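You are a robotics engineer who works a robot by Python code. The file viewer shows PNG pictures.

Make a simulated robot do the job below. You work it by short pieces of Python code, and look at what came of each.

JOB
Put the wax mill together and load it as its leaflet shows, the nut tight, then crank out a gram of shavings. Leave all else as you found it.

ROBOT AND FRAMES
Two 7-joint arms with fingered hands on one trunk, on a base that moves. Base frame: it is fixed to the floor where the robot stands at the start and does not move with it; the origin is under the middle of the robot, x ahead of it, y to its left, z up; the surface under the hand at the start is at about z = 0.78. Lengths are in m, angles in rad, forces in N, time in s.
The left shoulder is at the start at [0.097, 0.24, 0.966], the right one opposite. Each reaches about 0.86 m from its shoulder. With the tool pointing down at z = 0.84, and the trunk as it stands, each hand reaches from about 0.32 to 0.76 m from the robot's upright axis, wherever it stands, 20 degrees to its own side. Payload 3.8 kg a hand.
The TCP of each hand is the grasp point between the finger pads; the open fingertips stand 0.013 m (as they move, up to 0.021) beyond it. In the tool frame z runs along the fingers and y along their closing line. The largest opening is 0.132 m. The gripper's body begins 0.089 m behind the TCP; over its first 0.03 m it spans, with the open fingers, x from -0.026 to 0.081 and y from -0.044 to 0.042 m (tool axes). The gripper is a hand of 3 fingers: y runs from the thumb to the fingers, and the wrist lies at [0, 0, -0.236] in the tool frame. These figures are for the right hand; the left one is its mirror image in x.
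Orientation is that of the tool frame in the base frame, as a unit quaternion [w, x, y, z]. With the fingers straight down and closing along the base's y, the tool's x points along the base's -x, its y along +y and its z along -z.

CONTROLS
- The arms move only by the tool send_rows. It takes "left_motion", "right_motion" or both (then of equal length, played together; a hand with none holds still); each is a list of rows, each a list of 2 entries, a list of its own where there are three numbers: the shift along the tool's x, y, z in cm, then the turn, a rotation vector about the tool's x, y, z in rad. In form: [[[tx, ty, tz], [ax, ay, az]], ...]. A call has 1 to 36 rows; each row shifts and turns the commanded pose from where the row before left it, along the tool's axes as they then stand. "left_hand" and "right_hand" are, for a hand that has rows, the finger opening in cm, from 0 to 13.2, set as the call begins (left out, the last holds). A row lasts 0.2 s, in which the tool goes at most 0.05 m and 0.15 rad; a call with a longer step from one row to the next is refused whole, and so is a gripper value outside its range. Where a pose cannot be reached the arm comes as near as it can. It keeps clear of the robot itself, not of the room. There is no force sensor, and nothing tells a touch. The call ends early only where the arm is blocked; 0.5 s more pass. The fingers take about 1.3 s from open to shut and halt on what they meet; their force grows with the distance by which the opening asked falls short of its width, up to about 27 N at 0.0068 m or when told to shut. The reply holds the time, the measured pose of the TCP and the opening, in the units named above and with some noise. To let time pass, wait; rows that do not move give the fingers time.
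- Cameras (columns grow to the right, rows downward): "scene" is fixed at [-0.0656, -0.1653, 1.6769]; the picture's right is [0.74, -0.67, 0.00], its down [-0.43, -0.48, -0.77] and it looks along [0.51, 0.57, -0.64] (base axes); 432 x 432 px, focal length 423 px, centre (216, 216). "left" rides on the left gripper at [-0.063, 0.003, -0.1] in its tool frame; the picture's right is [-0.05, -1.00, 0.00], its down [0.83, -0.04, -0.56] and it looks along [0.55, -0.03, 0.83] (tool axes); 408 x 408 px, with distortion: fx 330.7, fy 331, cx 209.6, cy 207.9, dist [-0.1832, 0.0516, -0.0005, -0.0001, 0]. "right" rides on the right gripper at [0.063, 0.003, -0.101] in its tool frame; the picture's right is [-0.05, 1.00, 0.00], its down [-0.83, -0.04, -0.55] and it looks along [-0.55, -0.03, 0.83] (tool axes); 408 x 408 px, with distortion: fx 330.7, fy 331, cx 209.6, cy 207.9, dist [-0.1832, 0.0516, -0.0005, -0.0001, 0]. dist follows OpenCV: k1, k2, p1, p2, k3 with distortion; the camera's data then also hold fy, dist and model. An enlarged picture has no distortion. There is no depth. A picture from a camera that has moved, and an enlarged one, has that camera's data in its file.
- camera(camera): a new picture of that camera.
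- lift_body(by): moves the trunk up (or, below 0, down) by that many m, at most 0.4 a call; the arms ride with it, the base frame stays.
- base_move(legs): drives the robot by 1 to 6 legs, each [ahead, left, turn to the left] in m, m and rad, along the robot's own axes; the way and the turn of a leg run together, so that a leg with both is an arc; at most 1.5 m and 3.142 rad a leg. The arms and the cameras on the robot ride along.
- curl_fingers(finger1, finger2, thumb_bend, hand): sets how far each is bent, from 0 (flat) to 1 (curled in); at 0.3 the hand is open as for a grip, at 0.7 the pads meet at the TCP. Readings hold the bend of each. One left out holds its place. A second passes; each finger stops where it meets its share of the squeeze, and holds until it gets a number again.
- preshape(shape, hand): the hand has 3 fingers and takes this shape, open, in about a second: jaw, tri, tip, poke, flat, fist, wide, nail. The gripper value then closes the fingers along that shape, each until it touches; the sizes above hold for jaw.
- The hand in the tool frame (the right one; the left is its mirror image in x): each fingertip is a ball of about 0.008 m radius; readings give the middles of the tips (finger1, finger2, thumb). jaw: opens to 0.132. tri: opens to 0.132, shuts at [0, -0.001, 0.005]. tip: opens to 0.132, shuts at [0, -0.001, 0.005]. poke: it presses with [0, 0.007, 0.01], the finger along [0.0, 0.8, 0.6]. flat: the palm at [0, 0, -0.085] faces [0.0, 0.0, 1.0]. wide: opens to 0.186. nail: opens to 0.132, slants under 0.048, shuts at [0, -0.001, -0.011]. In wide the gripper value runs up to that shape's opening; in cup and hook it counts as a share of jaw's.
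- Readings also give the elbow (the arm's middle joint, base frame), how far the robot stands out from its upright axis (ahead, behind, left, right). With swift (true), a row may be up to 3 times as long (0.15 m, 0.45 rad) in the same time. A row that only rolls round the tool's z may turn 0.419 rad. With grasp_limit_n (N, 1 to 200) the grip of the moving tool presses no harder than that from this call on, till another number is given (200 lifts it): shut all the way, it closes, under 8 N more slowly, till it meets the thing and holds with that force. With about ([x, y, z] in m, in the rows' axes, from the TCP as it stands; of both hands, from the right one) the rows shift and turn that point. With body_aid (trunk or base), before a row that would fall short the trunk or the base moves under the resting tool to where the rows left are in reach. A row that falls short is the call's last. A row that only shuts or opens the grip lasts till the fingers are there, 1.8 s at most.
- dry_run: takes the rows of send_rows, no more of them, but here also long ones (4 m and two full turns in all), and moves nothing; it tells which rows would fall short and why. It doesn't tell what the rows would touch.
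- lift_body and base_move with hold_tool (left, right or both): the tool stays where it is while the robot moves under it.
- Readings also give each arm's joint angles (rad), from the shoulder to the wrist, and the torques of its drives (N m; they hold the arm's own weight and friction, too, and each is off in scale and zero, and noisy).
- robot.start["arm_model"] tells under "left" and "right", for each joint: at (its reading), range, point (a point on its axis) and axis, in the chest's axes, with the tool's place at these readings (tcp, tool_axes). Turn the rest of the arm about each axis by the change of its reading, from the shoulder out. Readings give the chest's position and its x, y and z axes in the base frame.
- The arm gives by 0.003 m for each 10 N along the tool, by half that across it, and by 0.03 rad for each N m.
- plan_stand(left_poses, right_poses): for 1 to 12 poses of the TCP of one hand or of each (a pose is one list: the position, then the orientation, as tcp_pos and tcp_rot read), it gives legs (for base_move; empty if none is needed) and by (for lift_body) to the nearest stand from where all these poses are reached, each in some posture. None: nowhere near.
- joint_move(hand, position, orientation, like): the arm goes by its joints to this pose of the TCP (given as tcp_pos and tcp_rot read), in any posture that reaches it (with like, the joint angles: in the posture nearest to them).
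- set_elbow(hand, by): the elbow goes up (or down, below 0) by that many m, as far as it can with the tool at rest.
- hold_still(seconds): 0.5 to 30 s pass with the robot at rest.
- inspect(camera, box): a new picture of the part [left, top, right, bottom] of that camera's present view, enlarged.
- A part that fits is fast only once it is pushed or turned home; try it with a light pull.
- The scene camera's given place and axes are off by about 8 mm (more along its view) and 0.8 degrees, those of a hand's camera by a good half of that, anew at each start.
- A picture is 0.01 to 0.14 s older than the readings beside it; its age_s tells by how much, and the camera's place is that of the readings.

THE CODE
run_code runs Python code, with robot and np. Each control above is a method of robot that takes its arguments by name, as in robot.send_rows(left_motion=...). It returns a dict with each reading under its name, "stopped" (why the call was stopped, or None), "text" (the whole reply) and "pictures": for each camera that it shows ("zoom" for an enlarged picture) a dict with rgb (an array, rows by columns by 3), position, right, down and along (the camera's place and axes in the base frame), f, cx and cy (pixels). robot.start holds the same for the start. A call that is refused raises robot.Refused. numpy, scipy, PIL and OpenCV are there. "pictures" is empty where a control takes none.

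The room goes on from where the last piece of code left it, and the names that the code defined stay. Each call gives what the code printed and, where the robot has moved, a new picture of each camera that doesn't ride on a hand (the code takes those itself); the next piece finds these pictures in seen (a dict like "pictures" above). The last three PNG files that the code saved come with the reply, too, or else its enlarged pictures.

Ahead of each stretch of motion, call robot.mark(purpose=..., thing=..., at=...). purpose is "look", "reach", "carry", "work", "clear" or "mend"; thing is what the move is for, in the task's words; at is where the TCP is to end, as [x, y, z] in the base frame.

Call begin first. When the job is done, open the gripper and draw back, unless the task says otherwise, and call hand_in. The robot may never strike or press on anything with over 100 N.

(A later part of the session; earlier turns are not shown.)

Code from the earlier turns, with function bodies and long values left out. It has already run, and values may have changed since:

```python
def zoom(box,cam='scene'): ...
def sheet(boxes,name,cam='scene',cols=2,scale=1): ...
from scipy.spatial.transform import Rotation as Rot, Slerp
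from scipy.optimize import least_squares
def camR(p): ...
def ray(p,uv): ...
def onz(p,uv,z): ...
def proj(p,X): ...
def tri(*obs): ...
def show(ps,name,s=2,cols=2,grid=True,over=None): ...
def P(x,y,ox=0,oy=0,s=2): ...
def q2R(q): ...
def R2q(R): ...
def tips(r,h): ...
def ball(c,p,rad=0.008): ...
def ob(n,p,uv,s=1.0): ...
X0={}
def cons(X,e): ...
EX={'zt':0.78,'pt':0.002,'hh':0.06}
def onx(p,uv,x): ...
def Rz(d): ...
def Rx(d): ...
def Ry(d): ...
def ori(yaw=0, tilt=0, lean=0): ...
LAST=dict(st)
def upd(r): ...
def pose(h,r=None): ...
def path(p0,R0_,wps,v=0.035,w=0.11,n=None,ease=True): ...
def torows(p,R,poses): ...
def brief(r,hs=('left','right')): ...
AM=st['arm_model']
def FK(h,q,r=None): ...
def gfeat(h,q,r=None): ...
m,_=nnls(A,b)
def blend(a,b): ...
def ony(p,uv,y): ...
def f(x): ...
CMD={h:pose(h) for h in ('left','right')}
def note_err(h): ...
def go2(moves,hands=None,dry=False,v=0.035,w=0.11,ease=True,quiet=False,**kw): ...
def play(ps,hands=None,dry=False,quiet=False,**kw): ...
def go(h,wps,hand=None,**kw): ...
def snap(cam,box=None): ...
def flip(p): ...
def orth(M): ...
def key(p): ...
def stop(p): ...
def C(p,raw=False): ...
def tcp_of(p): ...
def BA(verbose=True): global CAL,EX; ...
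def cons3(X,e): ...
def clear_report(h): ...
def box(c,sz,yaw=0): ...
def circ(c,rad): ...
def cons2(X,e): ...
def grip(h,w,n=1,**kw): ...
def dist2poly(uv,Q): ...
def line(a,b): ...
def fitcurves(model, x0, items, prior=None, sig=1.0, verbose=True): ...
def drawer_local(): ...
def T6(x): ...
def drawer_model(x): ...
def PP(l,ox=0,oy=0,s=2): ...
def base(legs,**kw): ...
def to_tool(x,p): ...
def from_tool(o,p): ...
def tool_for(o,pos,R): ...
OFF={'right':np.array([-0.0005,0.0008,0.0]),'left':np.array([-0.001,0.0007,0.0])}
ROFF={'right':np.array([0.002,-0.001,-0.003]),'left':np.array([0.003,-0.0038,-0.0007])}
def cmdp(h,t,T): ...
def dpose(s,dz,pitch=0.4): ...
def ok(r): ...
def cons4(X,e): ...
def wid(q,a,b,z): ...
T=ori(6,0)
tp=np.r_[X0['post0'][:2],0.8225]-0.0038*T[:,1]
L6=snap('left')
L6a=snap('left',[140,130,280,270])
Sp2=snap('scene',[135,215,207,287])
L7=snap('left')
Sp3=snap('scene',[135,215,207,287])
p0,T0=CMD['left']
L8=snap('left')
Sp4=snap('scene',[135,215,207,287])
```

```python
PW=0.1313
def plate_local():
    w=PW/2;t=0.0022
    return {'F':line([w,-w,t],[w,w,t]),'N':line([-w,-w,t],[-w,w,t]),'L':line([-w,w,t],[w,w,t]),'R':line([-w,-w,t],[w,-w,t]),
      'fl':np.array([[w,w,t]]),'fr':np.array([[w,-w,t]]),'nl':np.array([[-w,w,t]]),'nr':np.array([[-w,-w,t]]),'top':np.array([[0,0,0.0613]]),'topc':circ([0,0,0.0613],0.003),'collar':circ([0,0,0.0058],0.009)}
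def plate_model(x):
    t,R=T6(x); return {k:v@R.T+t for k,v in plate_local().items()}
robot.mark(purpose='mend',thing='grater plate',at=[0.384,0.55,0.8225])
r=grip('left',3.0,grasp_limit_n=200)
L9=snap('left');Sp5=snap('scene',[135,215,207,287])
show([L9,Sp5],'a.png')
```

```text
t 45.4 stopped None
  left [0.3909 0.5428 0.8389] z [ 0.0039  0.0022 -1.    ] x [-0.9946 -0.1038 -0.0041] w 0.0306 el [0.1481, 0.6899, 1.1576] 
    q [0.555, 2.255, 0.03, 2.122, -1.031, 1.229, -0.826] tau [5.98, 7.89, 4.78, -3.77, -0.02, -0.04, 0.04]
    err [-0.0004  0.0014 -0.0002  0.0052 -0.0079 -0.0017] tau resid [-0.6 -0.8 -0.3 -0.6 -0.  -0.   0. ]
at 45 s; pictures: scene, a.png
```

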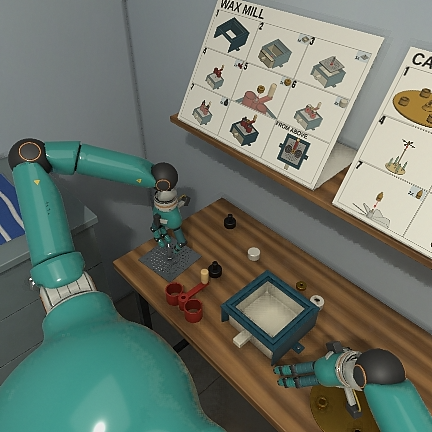

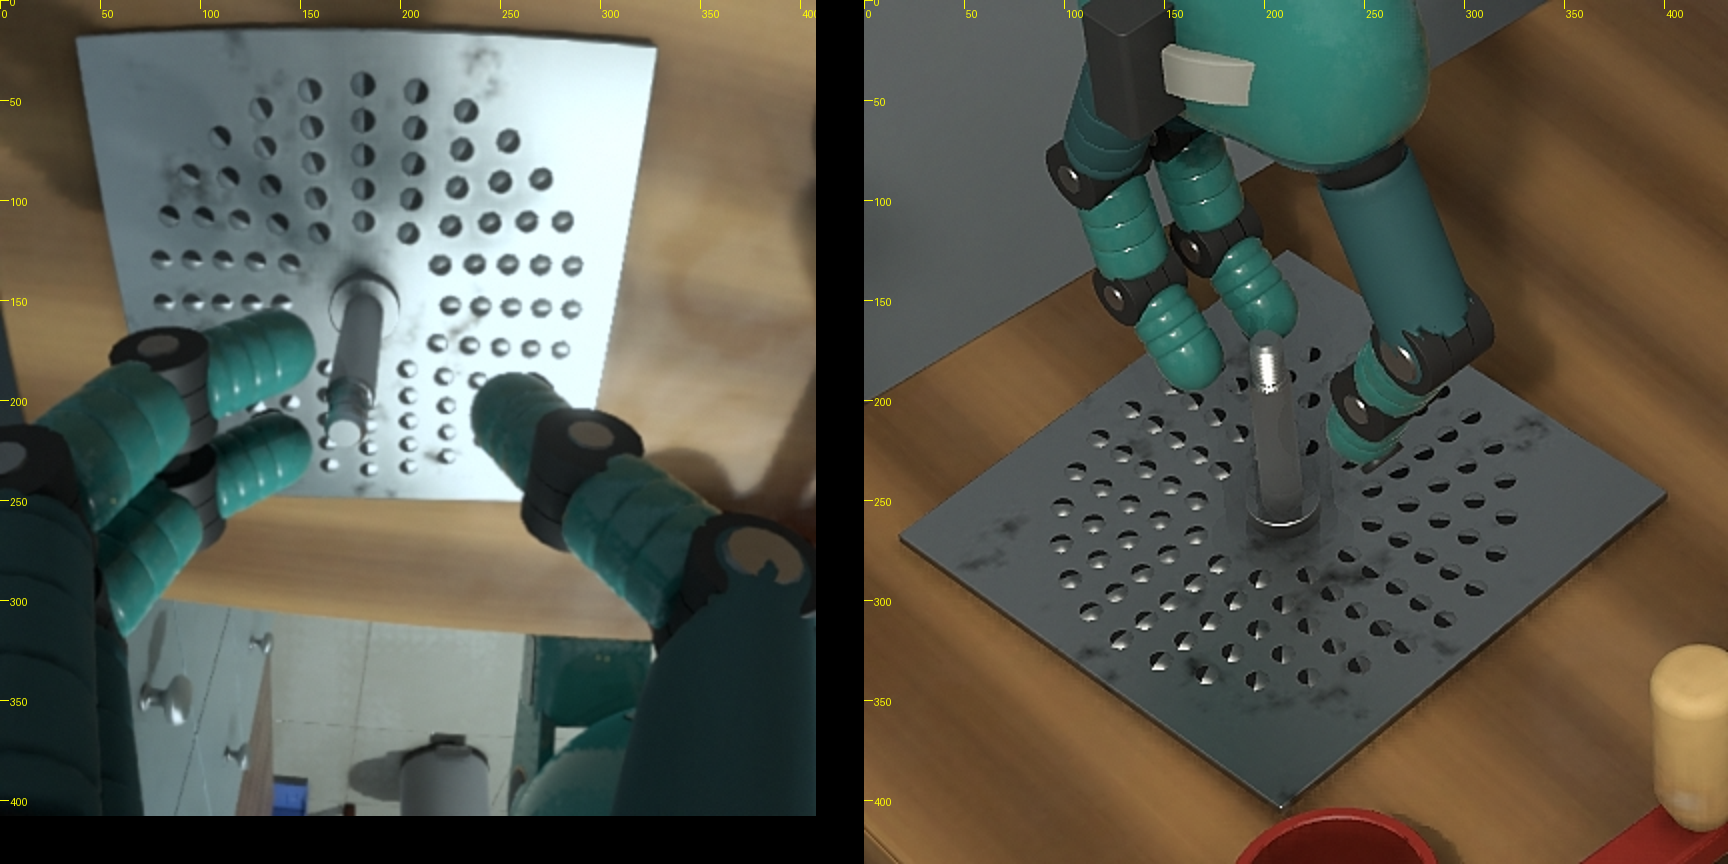

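```python
ob('pl_fl',L6,P(52,30,s=1.6),0.6);ob('pl_fr',L6,P(563,45,s=1.6),0.6);ob('post0',L6a,P(889,535,691,0,1.6),1)
for n,p,q,ox in [('q_fl',L9,(76,38),0),('q_fr',L9,(657,47),0),('q_top',L9,(345,432),0),('q_fr',Sp5,(1667,494),864),('q_nl',Sp5,(899,537),864),('q_nr',Sp5,(1281,805),864),('q_top',Sp5,(1266,343),864)]:
    ob(n,p,P(*q,ox),0.6 if p is L9 else 1.2)
def cons5(X,e):
    a,b,c,d=[X[n] for n in ('q_nr','q_nl','q_fl','q_fr')]
    r=[(k[2]-X['pl_fl'][2])/0.0002 for k in (a,b,c,d)]+list((a+c-b-d)[:2]/0.0002); v=b-a;w=d-a; r+=[(v[1]-w[0])/0.0003,(v[0]+w[1])/0.0003,(np.linalg.norm(v)-np.linalg.norm(X['pl_fl']-X['pl_fr']))/0.0002]
    return r+list((X['q_top']-(a+c)/2)[:2]/0.0002)+[(X['q_top'][2]-X['post0'][2])/0.0002]
CONS=[cons,cons2,cons3,cons4,cons5]
sd=BA(); zt=EX['zt']
print(X0['post0'],X0['q_top'])
for p,n in ((L6,'post0'),(L9,'q_top')):
    t,T=tcp_of(p); print(T.T@(np.r_[X0[n][:2],t[2]-0.004]-t), t-p['cmd'][0])
PY=np.degrees(np.arctan2(*(X0['q_fl']+X0['q_fr']-X0['q_nl']-X0['q_nr'])[[1,0]]));print(PY)
t,T=tcp_of(L9); q=C(L9)
show([q],'a.png',s=3,over=[ball(t+T@np.array(c),q) for c in LAST['left_fingertips']]); print(LAST['left_fingertips'],LAST['left_bend'])
```

```text
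cost 102.60855958340287 591 291
scene [-0.0172 -0.0122 -0.0043  0.0058  0.0019 -0.0137] sd [0.0022 0.002  0.0015 0.0022 0.0024 0.0013]
left [ 0.0036  0.0105 -0.0031  0.0046 -0.0029 -0.0058] sd [0.0031 0.0025 0.002  0.0011 0.0011 0.0008]
right [-0.0151  0.0018 -0.0012 -0.0004 -0.0053 -0.0064] sd [0.0014 0.0017 0.0013 0.0005 0.0008 0.0006]
{'zt': (0.7808, 0.0009), 'pt': (0.0024, 0.0006), 'hh': (0.0678, 0.0004), 'hr': (0.0066, 0.0002), 'wo': (0.1488, 0.0004), 'wi': (0.1359, 0.0004)}
  bad riBL ('scene', np.float64(-0.0656), np.float64(-0.1653), np.float64(1.6769)) [-0.144  -5.0764]
[0.3894 0.5456 0.8426] [0.3893 0.5502 0.8425]
[0.0011 0.003  0.004 ] [-0.0005  0.0012 -0.0006]
[0.001  0.0078 0.004 ] [-0.0002  0.0011 -0.0002]
7.76890684029073
[[-0.0122, 0.0221, 0.0051], [0.0118, 0.0237, 0.005], [-0.0004, -0.0239, 0.0039]] [0.61, 0.61, 0.6]
at 45 s; pictures: a.png
```

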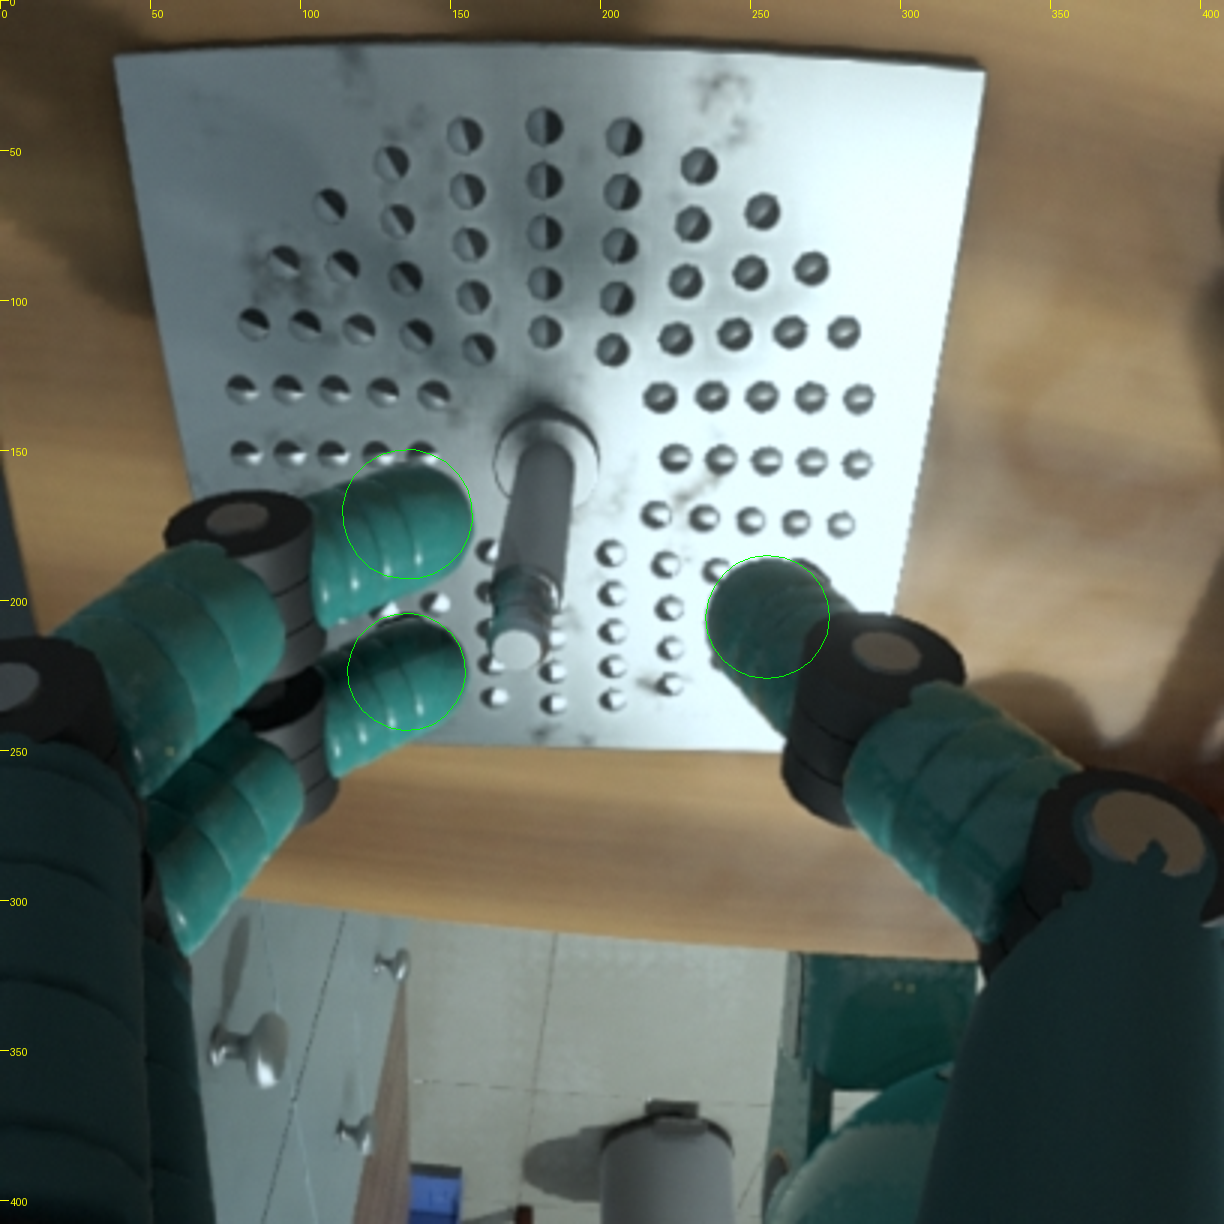

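```python
p0,T0=CMD['left']
d=T0@np.array([-0.006,0.0078,0])
robot.mark(purpose='reach',thing='grater plate',at=(p0+d+[0,0,-0.0165]).tolist())
r=play({'left':[(p0+d*a+[0,0,-0.0165*b],T0) for a,b in ((0.5,0.25),(0.9,0.7),(1,1))]},quiet=True)
r=upd(robot.curl_fingers(hand='left',finger2=0.76,thumb_bend=0.705)); brief(r,('left',))
print(LAST['left_fingertips'],LAST['left_bend'])
L10=snap('left');Sp6=snap('scene',[135,215,207,287])
show([L10,Sp6],'a.png')
```

```text
t 47.6 stopped None
  left [0.397  0.5505 0.8218] z [ 0.006   0.0003 -1.    ] x [-0.9944 -0.1058 -0.006 ] w 0.0205 el [0.1495, 0.6918, 1.1519] 
    q [0.499, 2.239, 0.03, 2.107, -1.066, 1.194, -0.841] tau [6.76, 7.83, 4.77, -3.73, -0.06, 0.0, 0.02]
[[-0.0119, 0.0228, 0.0049], [0.0122, 0.0067, 0.0009], [-0.0004, -0.0114, 0.0051]] [0.61, 0.72, 0.7]
at 48 s; pictures: scene, a.png
```

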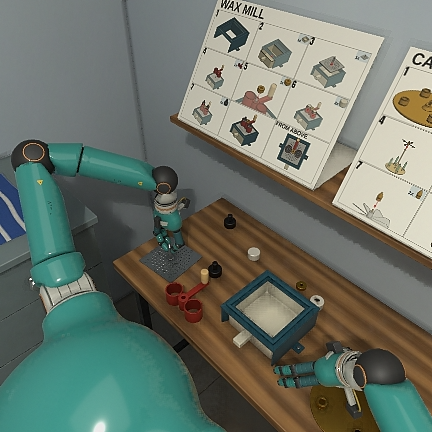

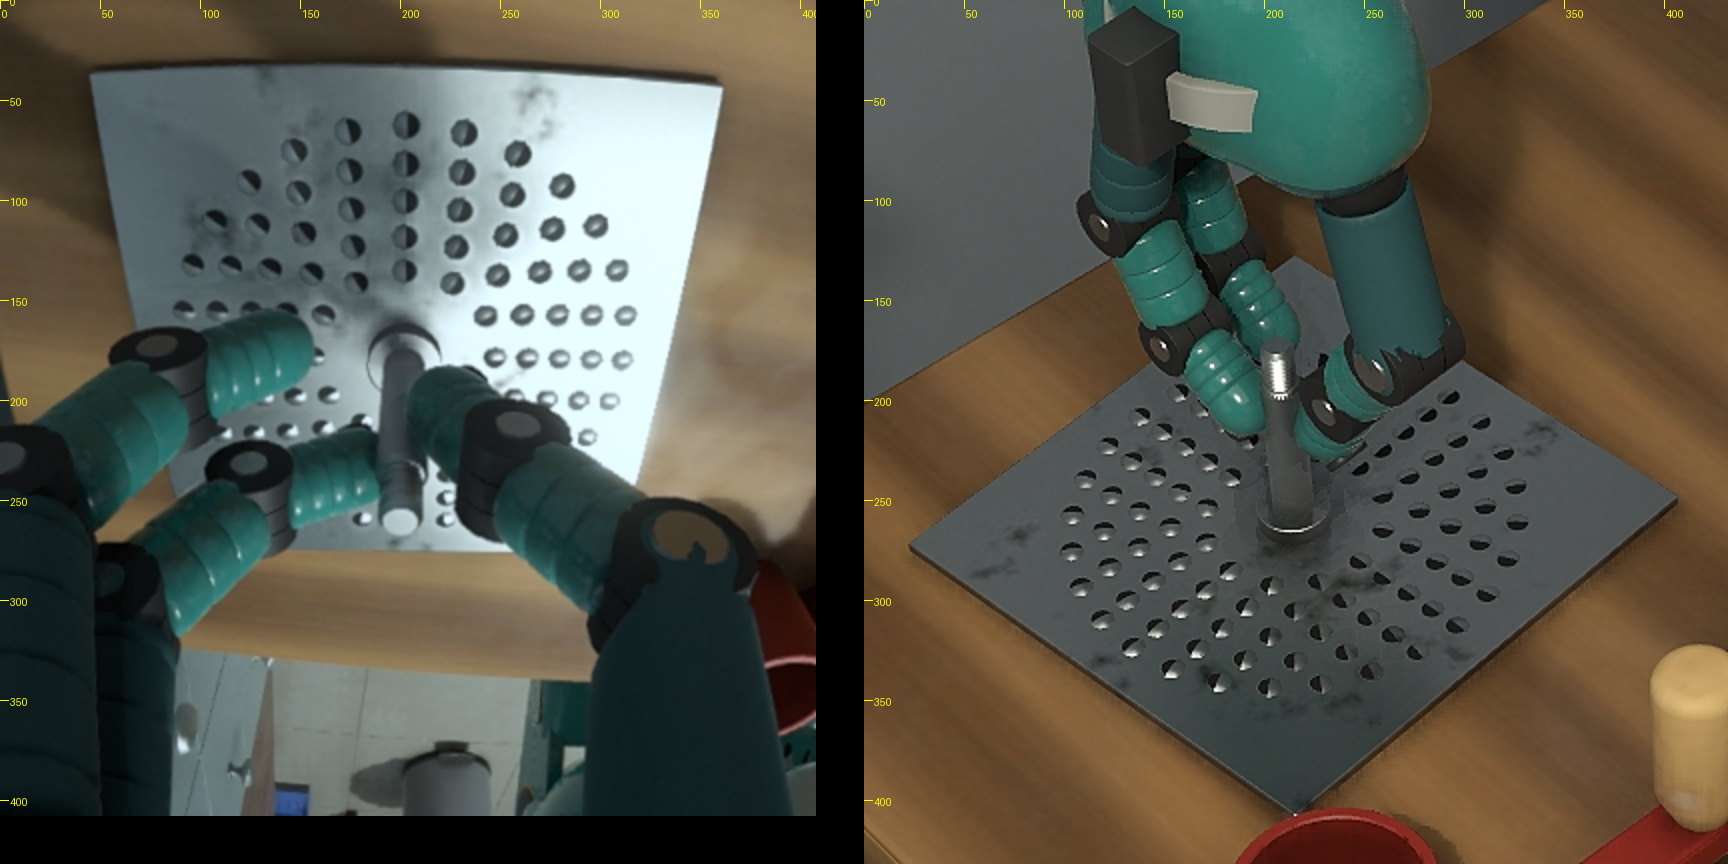

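```python
robot.mark(purpose='carry',thing='grater plate',at=[0.445,0.207,0.89])
p0,T0=CMD['left']
r=play({'left':[(p0+[0,0,z],T0) for z in (0.004,0.012,0.022)]})
print(LAST['left_fingertips'],LAST['left_bend'])
L11=snap('left');Sp7=snap('scene',[135,215,207,287])
show([L11,Sp7],'a.png')
```

```text
t 48.6 stopped None
  left [0.3949 0.5524 0.8453] z [ 0.0059  0.0023 -1.    ] x [-0.9944 -0.1058 -0.0061] w 0.0197 el [0.1437, 0.6915, 1.1582] 
    q [0.583, 2.241, 0.012, 2.091, -1.03, 1.262, -0.857] tau [6.78, 8.51, 5.16, -4.24, 0.12, 0.06, -0.07]
    err [-0.0016  0.0026  0.0007  0.0053 -0.0099  0.0003] tau resid [ 0.2 -0.5 -0.1 -1.1  0.1  0.1 -0.1]
[[-0.0119, 0.0228, 0.0049], [0.0122, 0.0067, 0.0009], [-0.0004, -0.0104, 0.0035]] [0.61, 0.71, 0.7]
at 49 s; pictures: scene, a.png
```

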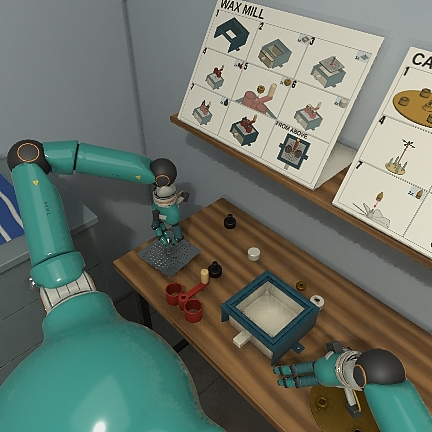

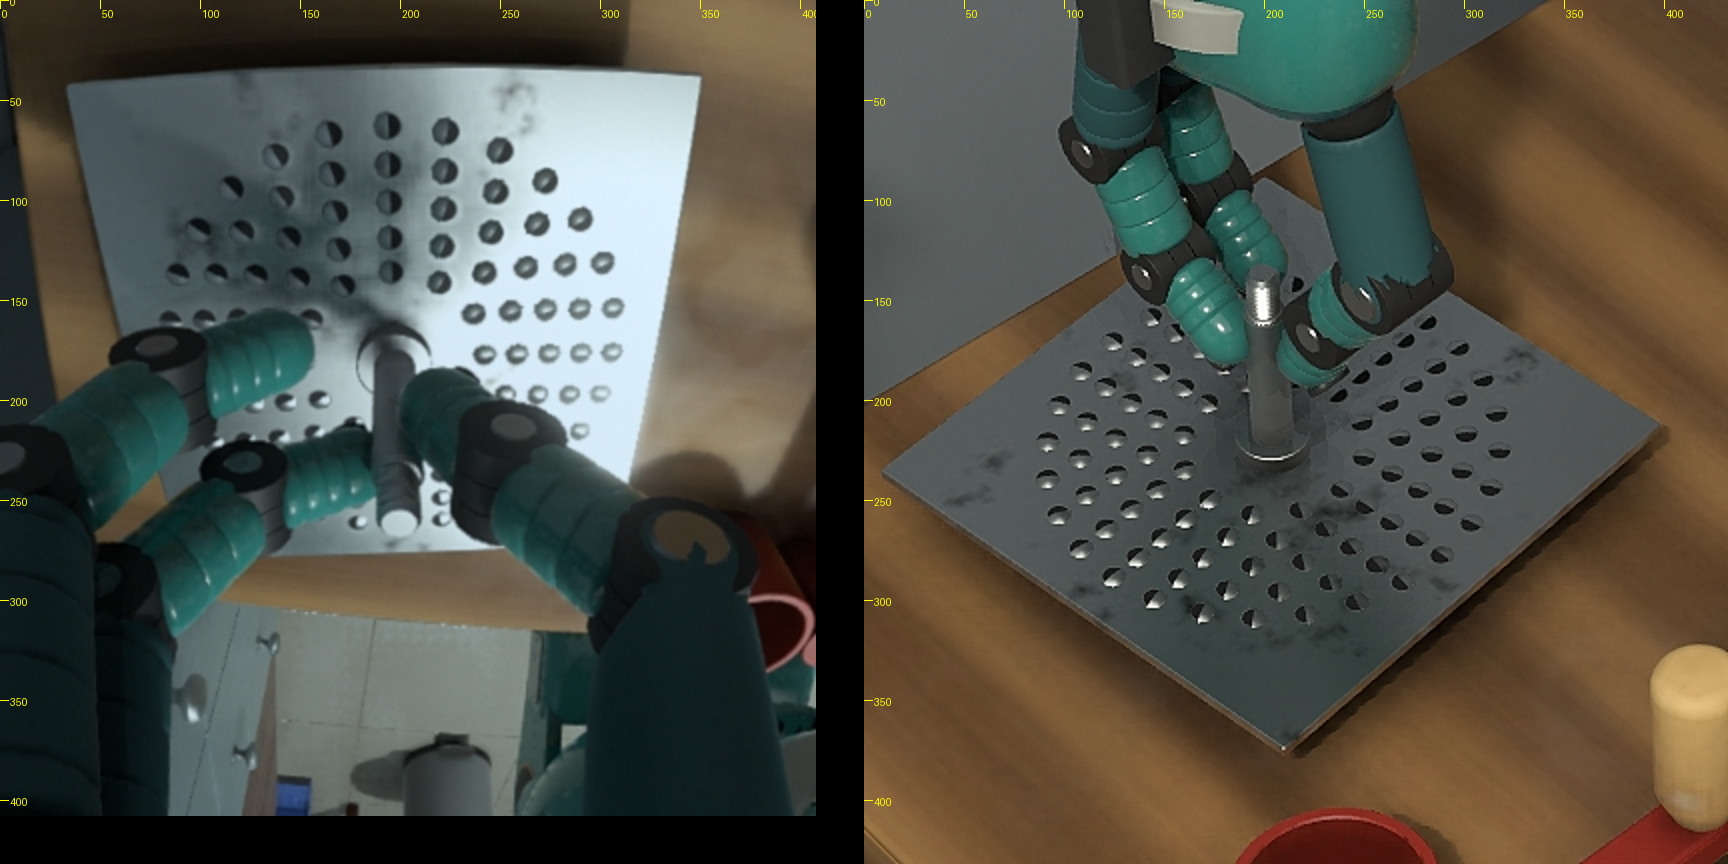

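```python
x0=np.r_[X0['q_top'][:2],zt+0.022,np.radians(9),0,0]
xp=fitcurves(plate_model,x0,[(L11,'fl',PP([(67,88)])),(L11,'fr',PP([(701,76)])),(L11,'top',PP([(399,522)])),(L11,'N',PP([(280,556),(480,549)])),(L11,'L',PP([(118,320),(165,495)])),(L11,'R',PP([(662,300),(633,470)])),
   (Sp7,'nl',PP([(882,470)],864)),(Sp7,'nr',PP([(1284,746)],864)),(Sp7,'fr',PP([(1660,423)],864)),(Sp7,'fl',PP([(1265,177)],864)),(Sp7,'top',PP([(1261,276)],864))])
print(np.degrees(xp[3:]))
op=to_tool(xp,L11); print(op[0])
HC=(X0['htopL']+X0['htopR']+X0['htopBL']+X0['htopBR'])/4; HY=np.degrees(np.arctan2(*(X0['htopBL']+X0['htopBR']-X0['htopL']-X0['htopR'])[[1,0]])); print(HC,HY)
OFF['left']=np.array([-0.0006,0.0015,-0.0002]);ROFF['left']=np.array([0.005,-0.0085,-0.001])
def ppose(xy,z,yaw=None): return cmdp('left',*tool_for(op,[xy[0],xy[1],z],Rz(HY if yaw is None else yaw)))
print(ppose(HC[:2],0.868))
r=go('left',[ppose([0.392,0.535],0.86,8),ppose([0.408,0.43],0.884,5),ppose([0.43,0.27],0.882,2),ppose(HC[:2],0.867)],v=0.032)
clear_report('left'); print(LAST['left_fingertips'])
L12=snap('left');Sm=snap('scene',[215,245,325,355]);R16=snap('right',[80,170,330,330+0])
show([L12,Sm,R16],'a.png')
```

```text
fit [0.3885 0.5513 0.8047 0.172  0.0022 0.0425] 
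 sd [0.0002 0.0002 0.0003 0.0028 0.0044 0.0039] rms 0.65 max 1.2
[9.8538 0.1237 2.4378]
[ 0.0077 -0.0004  0.0407]
[0.4391 0.2072 0.8486] 1.539329318764898
(array([0.447 , 0.2075, 0.9089]), array([[-0.9993,  0.0375,  0.0009],
       [ 0.0374,  0.9982, -0.0462],
       [-0.0026, -0.0462, -0.9989]]))
t 51.2 stopped None
  left [0.4294 0.3326 0.9237] z [ 0.0078 -0.038  -0.9992] x [-0.9999  0.0098 -0.0082] w 0.0194 el [0.2788, 0.5992, 1.1393] 
    q [-0.463, 2.562, 1.492, 1.806, -1.033, 1.548, -0.436] tau [12.26, -1.17, 6.09, -3.82, 0.11, -0.25, -0.04]
    err [-0.0176  0.1251  0.0158  0.0081 -0.0058  0.0276] tau resid [ 1.3 -0.3  0.1 -0.8  0.1 -0.2 -0. ]
  elbow [0.2803 0.6013 1.1397] wrist [0.4269 0.3414 1.1596] forearm axis to shelf 0.073 to rod 0.761
[[-0.0119, 0.0228, 0.0049], [0.0122, 0.0067, 0.0009], [-0.0004, -0.0104, 0.0035]]
at 51 s; pictures: scene, a.png
```

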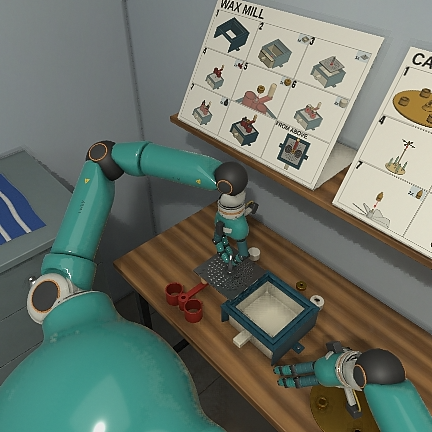

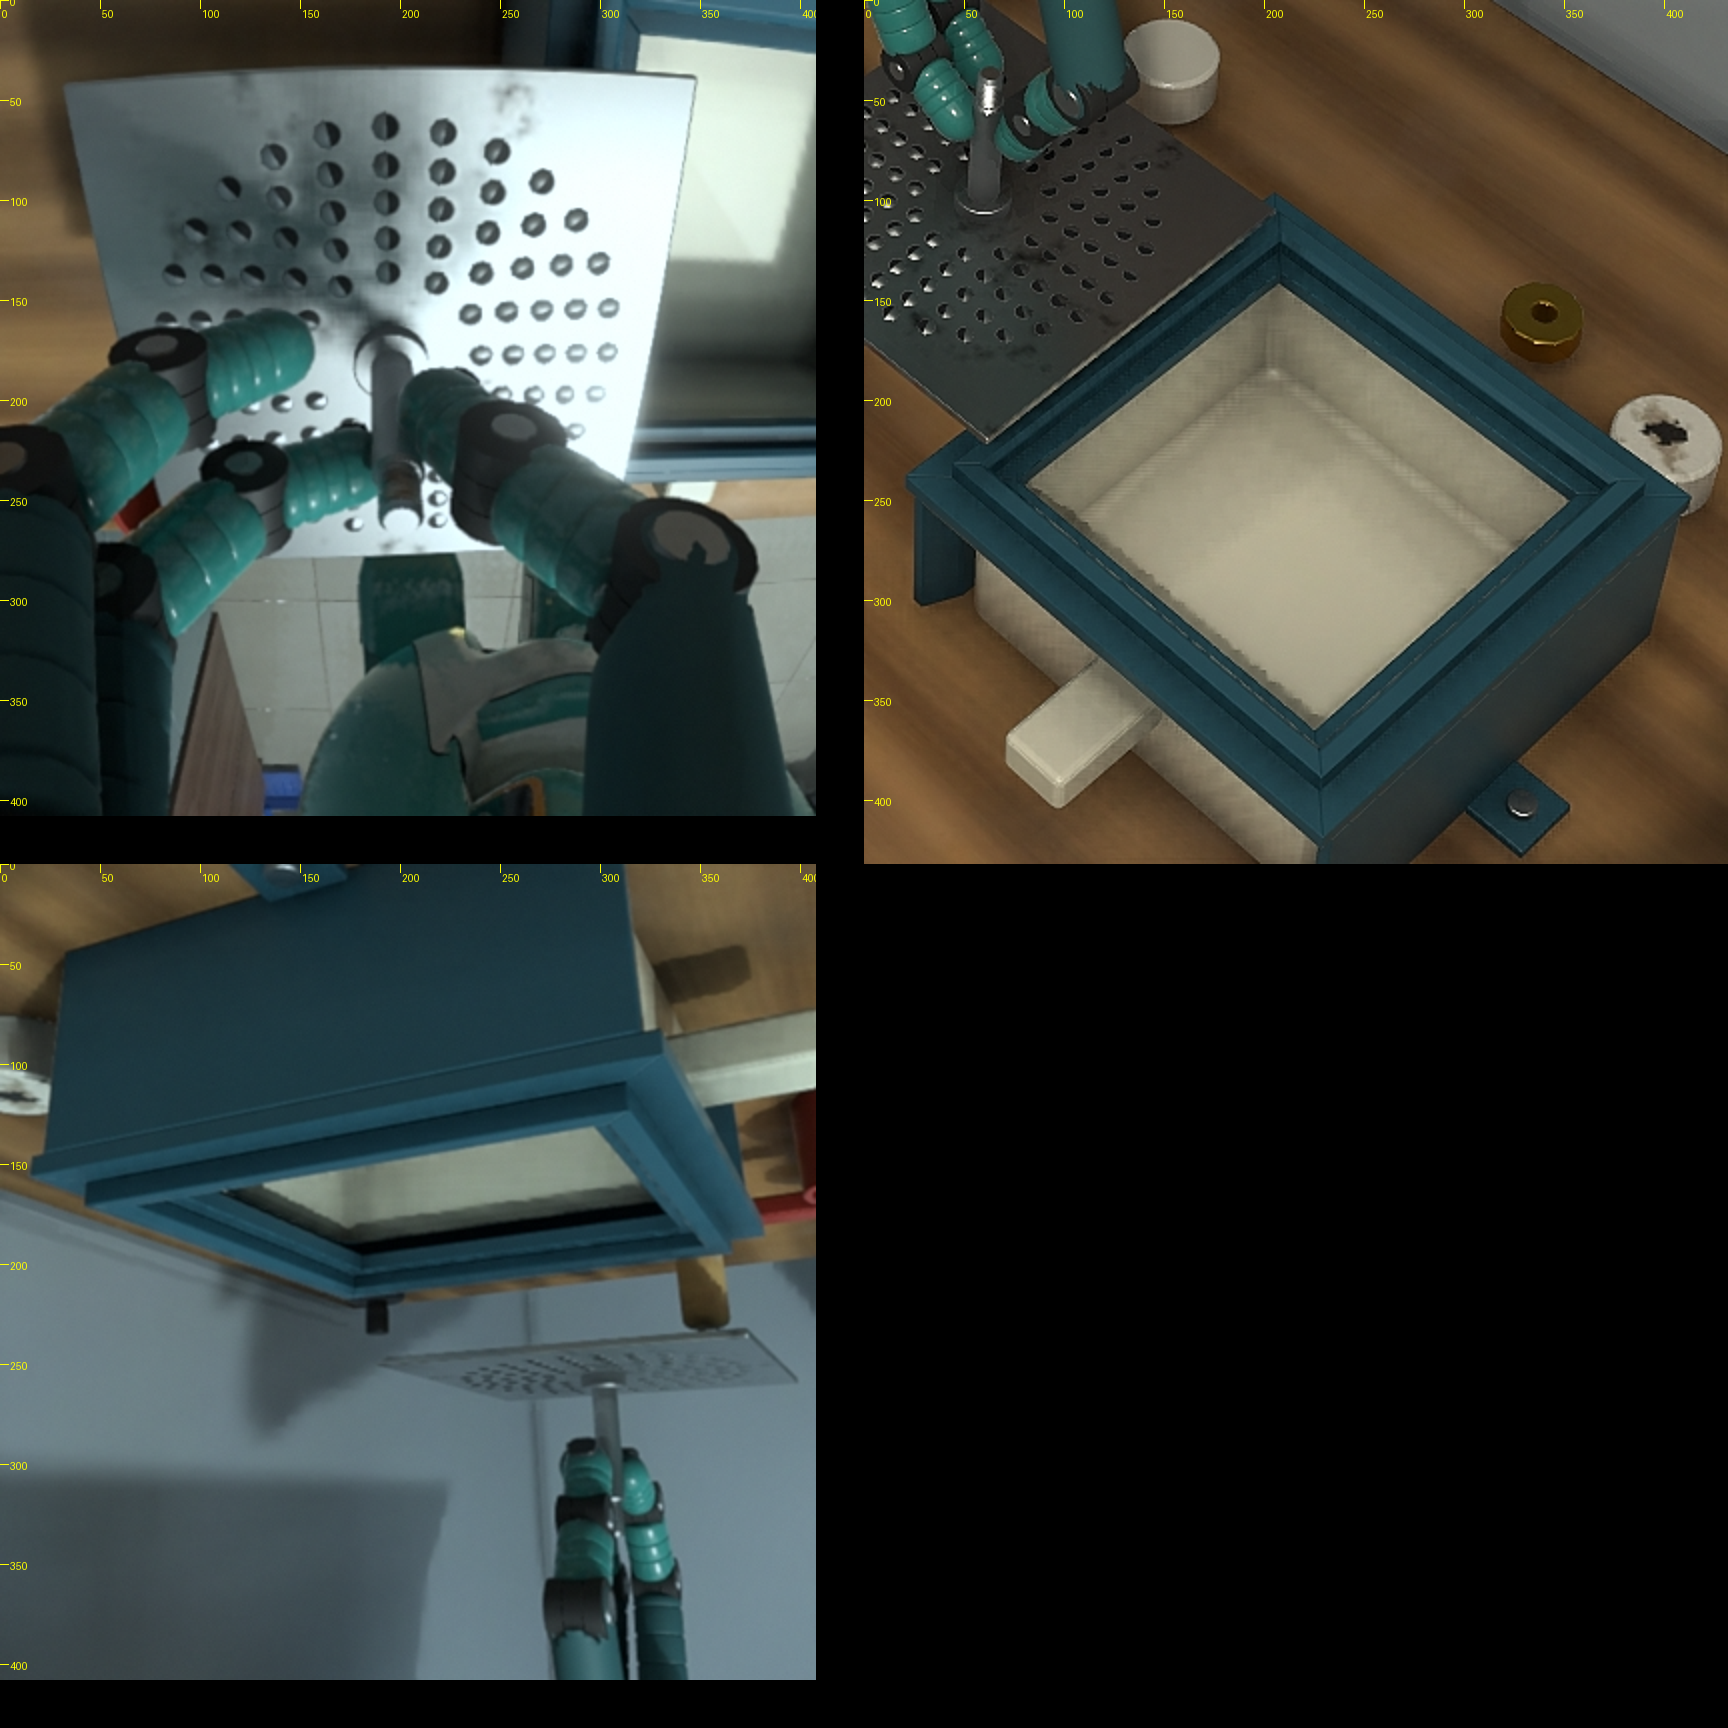

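```python
print(r['text'][:400])
tgt=ppose(HC[:2],0.867)
CMD['left']=cmdp('left',*pose('left'))
rr=go('left',[tgt],dry=True)
def IK(h,p,R,q0,rr=None,wq=1e-3):
    lo,hi=np.array(AM[h]['range']).T
    def f(q):
        a,A,_,_=FK(h,q,rr); return np.r_[a-p,0.2*Rot.from_matrix(A@R.T).as_rotvec(),wq*(q-q0)]
    s=least_squares(f,np.clip(q0,lo+1e-3,hi-1e-3),bounds=(lo,hi)); return s.x,np.linalg.norm(s.fun[:6])
qn=np.array(LAST['left_joint angles'])
def simj(h,qa,qb):
    for t in np.linspace(0,1,9):
        p,R,pts,_=FK(h,qa+(qb-qa)*t); print('  %.2f'%t,p.round(3),'z',R[:,2].round(2),'el',pts[3].round(2),'wr',pts[5].round(3))
for name,(p,R) in dict(mill=(tgt[0]+[0,0,0.02],tgt[1]),same=pose('left')).items():
    for g in ([2.6,0.9,-1.6,1.7,-1.0,1.5,-0.4],[2.0,1.0,-1.6,1.7,-1.0,1.5,-0.4]):
        q,e=IK('left',p,R,np.array(g)); print(name,q,e); simj('left',qn,q)
```

```text
time: 51.2
left_tcp_pos: [0.4294, 0.3326, 0.9237]
left_tcp_rot: [0.004, 0.005, 1.0, -0.019]
left_grip_width: 0.0194
left_shape: fingers
left_bend: [0.61, 0.71, 0.7]
left_fingertips: [[-0.0119, 0.0228, 0.0049], [0.0122, 0.0067, 0.0009], [-0.0004, -0.0104, 0.0035]]
left_joint angles: [-0.463, 2.562, 1.492, 1.806, -1.033, 1.548, -0.436]
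left_joint torques: [12.26, -1.17, 6.09, -3.82, 0.11, -0.25, -0.
6 left hand would fall short: row 1, 2, 3, 4, 5, 6 (row 1: joint 2 at its end (1 is at the shoulder); short by 0.009 m and 0.0 rad; another posture of the arm reaches the last pose; with body_aid the robot looks for a place from which the rows are in reach)
left fingertips at the last pose, as now bent (base frame): [[0.458, 0.23, 0.902], [0.433, 0.215, 0.906], [0.445, 0.198, 0.904]]
mill [ 2.6637  0.8826 -1.5978  1.7065 -1.024   1.476  -0.2754] 1.0344894283934531e-06
  0.00 [0.429 0.332 0.923] z [ 0.01 -0.04 -1.  ] el [0.28 0.6  1.14] wr [0.427 0.341 1.16 ]
  0.12 [0.457 0.438 0.974] z [ 0.16 -0.02 -0.99] el [0.21 0.65 1.16] wr [0.419 0.443 1.208]
  0.25 [0.46  0.523 0.994] z [ 0.25 -0.12 -0.96] el [0.16 0.7  1.14] wr [0.401 0.551 1.221]
  0.38 [0.464 0.557 0.973] z [ 0.27 -0.29 -0.92] el [0.14 0.74 1.08] wr [0.4   0.627 1.19 ]
  0.50 [0.482 0.524 0.94 ] z [ 0.21 -0.48 -0.85] el [0.18 0.74 1.02] wr [0.432 0.639 1.141]
  0.62 [0.498 0.436 0.921] z [ 0.07 -0.6  -0.8 ] el [0.24 0.72 0.99] wr [0.482 0.577 1.11 ]
  0.75 [0.491 0.328 0.921] z [-0.09 -0.56 -0.83] el [0.32 0.66 1.01] wr [0.512 0.46  1.116]
  0.88 [0.464 0.243 0.924] z [-0.14 -0.36 -0.93] el [0.36 0.58 1.07] wr [0.496 0.327 1.142]
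  1.00 [0.447 0.207 0.928] z [ 0.   -0.05 -1.  ] el [0.35 0.5  1.16] wr [0.447 0.219 1.164]
mill [ 2.5305  0.8745 -1.4105  1.7059 -1.1218  1.5888 -0.2142] 2.4638384591074253e-06
  0.00 [0.429 0.332 0.923] z [ 0.01 -0.04 -1.  ] el [0.28 0.6  1.14] wr [0.427 0.341 1.16 ]
  0.12 [0.457 0.439 0.975] z [ 0.16 -0.01 -0.99] el [0.21 0.65 1.16] wr [0.418 0.442 1.208]
  0.25 [0.458 0.526 0.995] z [ 0.25 -0.09 -0.96] el [0.16 0.7  1.14] wr [0.4   0.548 1.223]
  0.38 [0.46  0.565 0.975] z [ 0.27 -0.25 -0.93] el [0.14 0.74 1.08] wr [0.396 0.625 1.195]
  0.50 [0.477 0.541 0.94 ] z [ 0.22 -0.43 -0.87] el [0.17 0.74 1.02] wr [0.426 0.643 1.146]
  0.62 [0.496 0.459 0.917] z [ 0.09 -0.55 -0.83] el [0.24 0.72 0.98] wr [0.475 0.59  1.113]
  0.75 [0.495 0.352 0.916] z [-0.06 -0.53 -0.85] el [0.31 0.67 0.99] wr [0.509 0.477 1.116]
  0.88 [0.471 0.259 0.922] z [-0.12 -0.34 -0.93] el [0.36 0.59 1.05] wr [0.499 0.34  1.142]
  1.00 [0.447 0.207 0.928] z [ 0.   -0.05 -1.  ] el [0.37 0.51 1.13] wr [0.447 0.219 1.164]
same [ 2.6459  1.2628 -1.6101  1.9776 -1.0565  1.5223 -0.3499] 3.2492212881850715e-06
  0.00 [0.429 0.332 0.923] z [ 0.01 -0.04 -1.  ] el [0.28 0.6  1.14] wr [0.427 0.341 1.16 ]
  0.12 [0.449 0.426 0.966] z [ 0.15  0.03 -0.99] el [0.22 0.64 1.17] wr [0.414 0.418 1.2  ]
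  0.25 [0.447 0.504 0.987] z [ 0.22  0.   -0.98] el [0.16 0.68 1.16] wr [0.395 0.504 1.218]
  0.38 [0.441 0.546 0.977] z [ 0.24 -0.11 -0.96] el [0.14 0.72 1.12] wr [0.385 0.574 1.205]
  0.50 [0.445 0.539 0.949] z [ 0.21 -0.27 -0.94] el [0.15 0.74 1.07] wr [0.396 0.602 1.172]
  0.62 [0.454 0.488 0.926] z [ 0.13 -0.38 -0.92] el [0.19 0.73 1.04] wr [0.424 0.578 1.143]
  0.75 [0.454 0.418 0.916] z [ 0.02 -0.39 -0.92] el [0.25 0.71 1.04] wr [0.449 0.51  1.134]
  0.88 [0.442 0.358 0.916] z [-0.04 -0.27 -0.96] el [0.29 0.67 1.08] wr [0.451 0.421 1.144]
  1.00 [0.429 0.333 0.924] z [ 0.01 -0.04 -1.  ] el [0.3  0.61 1.15] wr [0.428 0.342 1.16 ]
same [ 2.4492  1.2515 -1.3525  1.9764 -1.1223  1.6409 -0.2882] 3.1485258428605223e-06
  0.00 [0.429 0.332 0.923] z [ 0.01 -0.04 -1.  ] el [0.28 0.6  1.14] wr [0.427 0.341 1.16 ]
  0.12 [0.448 0.425 0.966] z [ 0.14  0.04 -0.99] el [0.22 0.64 1.17] wr [0.414 0.417 1.2  ]
  0.25 [0.445 0.504 0.988] z [ 0.21  0.02 -0.98] el [0.17 0.68 1.16] wr [0.395 0.499 1.219]
  0.38 [0.438 0.548 0.98 ] z [ 0.23 -0.08 -0.97] el [0.14 0.72 1.12] wr [0.383 0.568 1.209]
  0.50 [0.439 0.548 0.953] z [ 0.21 -0.22 -0.95] el [0.15 0.74 1.07] wr [0.391 0.6   1.178]
  0.62 [0.448 0.505 0.928] z [ 0.13 -0.33 -0.94] el [0.19 0.74 1.04] wr [0.417 0.583 1.149]
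  0.75 [0.452 0.438 0.916] z [ 0.04 -0.35 -0.94] el [0.24 0.71 1.03] wr [0.443 0.521 1.138]
  0.88 [0.443 0.373 0.917] z [-0.02 -0.25 -0.97] el [0.29 0.67 1.06] wr [0.449 0.432 1.145]
  1.00 [0.429 0.333 0.924] z [ 0.01 -0.04 -1.  ] el [0.32 0.62 1.11] wr [0.428 0.342 1.16 ]
at 51 s; pictures: scene
```

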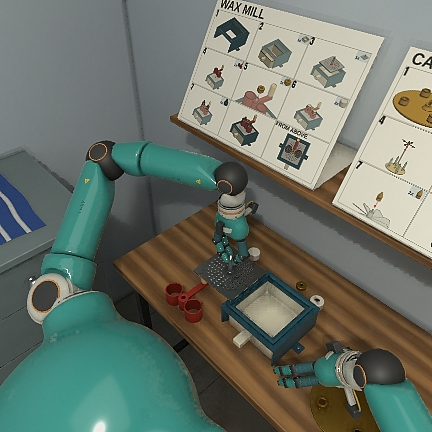

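```python
robot.mark(purpose='carry',thing='grater plate',at=tgt[0].tolist())
r=base([[0,-0.165,0]],hold_tool='both'); brief(r); clear_report('left');clear_report('right')
rr=go('left',[ppose([0.436,0.25],0.88,2),tgt],dry=True)
```

```text
base [-0.0145  0.1966 -0.    ] -> [-0.0183  0.0348 -0.002 ] stopped None
left [0.43   0.3311 0.9239] err [-0.0014  0.0029 -0.0004  0.001  -0.0085 -0.003 ]
right [0.3762 0.0299 0.89  ] err [-0.0021  0.004   0.0003  0.0024 -0.004  -0.0026]
t 55.3 stopped None
  left [0.4286 0.334  0.9235] z [ 0.0077 -0.042  -0.9991] x [-0.9999  0.0118 -0.0082] w 0.0194 el [0.2022, 0.5353, 1.1067] 
    q [-0.452, 2.164, 1.412, 1.84, -1.105, 1.672, -0.784] tau [9.66, 1.79, 6.61, -3.63, 0.11, 0.02, -0.04]
  right [0.3741 0.0339 0.8903] z [ 0.2014  0.5403 -0.8171] x [-0.2806 -0.7673 -0.5766] w 0.1315 el [0.354, -0.3753, 0.9948] 
    q [1.908, 1.107, -0.792, 2.4, 1.56, -1.323, -1.023] tau [10.91, 2.98, 5.22, -3.06, -0.36, 0.43, -0.01]
  elbow [0.2022 0.535  1.1068] wrist [0.4264 0.3444 1.1599] forearm axis to shelf 0.074 to rod 0.764
  elbow [ 0.3557 -0.3768  0.9952] wrist [ 0.3265 -0.0929  1.085 ] forearm axis to shelf 0.184 to rod 0.075
6 every row is in reach
left fingertips at the last pose, as now bent (base frame): [[0.458, 0.232, 0.902], [0.434, 0.217, 0.906], [0.445, 0.199, 0.904]]
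at 55 s; pictures: scene
```

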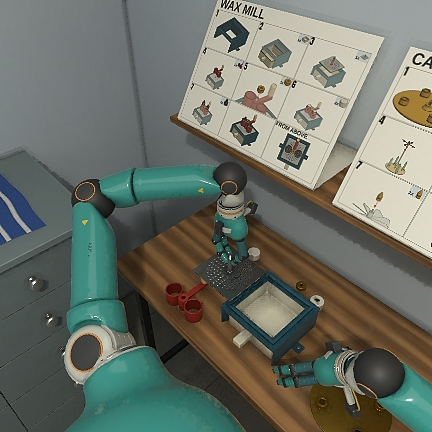

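```python
print('resid',np.array(LAST['right_joint torques'])-gfeat('right',LAST['right_joint angles'])@m, LAST['chest axes'])
robot.mark(purpose='clear',thing='right elbow away from the rod',at=CMD['right'][0].tolist())
r=upd(robot.set_elbow(hand='right',by=0.10)); brief(r,('right',)); clear_report('right')
robot.mark(purpose='carry',thing='grater plate',at=tgt[0].tolist())
r=go('left',[ppose([0.436,0.25],0.88,2),ppose(HC[:2],0.865)],v=0.03)
clear_report('left'); print(LAST['left_fingertips'])
L12=snap('left');Sm=snap('scene',[215,245,325,355]);R16=snap('right',[80,150,330,400])
show([L12,Sm,R16],'a.png')
```

```text
resid [-0.0446 -0.4269  0.262  -1.4588 -0.3599  0.43   -0.01  ] [[0.8327, 0.0007, -0.5537], [-0.0008, 1.0, 0.0], [0.5537, 0.0005, 0.8327]]
t 56.5 stopped None
  right [0.374  0.0342 0.8904] z [ 0.2014  0.5403 -0.8171] x [-0.2806 -0.7673 -0.5766] w 0.1315 el [0.3261, -0.3938, 1.0964] 
    q [2.33, 1.276, -1.312, 2.414, 1.639, -0.965, -1.031] tau [9.88, 1.95, 5.73, -3.77, -0.14, 0.38, -0.07]
  elbow [ 0.3236 -0.3933  1.0925] wrist [ 0.3264 -0.0943  1.085 ] forearm axis to shelf 0.184 to rod 0.097
t 58.3 stopped None
  left [0.4462 0.2095 0.9053] z [ 0.0132 -0.0422 -0.999 ] x [-0.9993  0.0357 -0.0147] w 0.0194 el [0.2709, 0.4624, 1.1268] 
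    q [-0.466, 2.475, 1.433, 1.799, -1.063, 1.536, -0.574] tau [11.07, -0.84, 6.41, -3.96, 0.05, -0.14, -0.06]
    err [-0.0008  0.002  -0.0006  0.004  -0.0123  0.0017] tau resid [ 0.3 -0.6  0.3 -1.1  0.1 -0.1 -0.1]
  elbow [0.2693 0.4613 1.1247] wrist [0.4439 0.2191 1.1414] forearm axis to shelf 0.056 to rod 0.640
[[-0.0119, 0.0228, 0.0049], [0.0122, 0.0067, 0.0009], [-0.0004, -0.0104, 0.0035]]
at 58 s; pictures: scene, a.png
```

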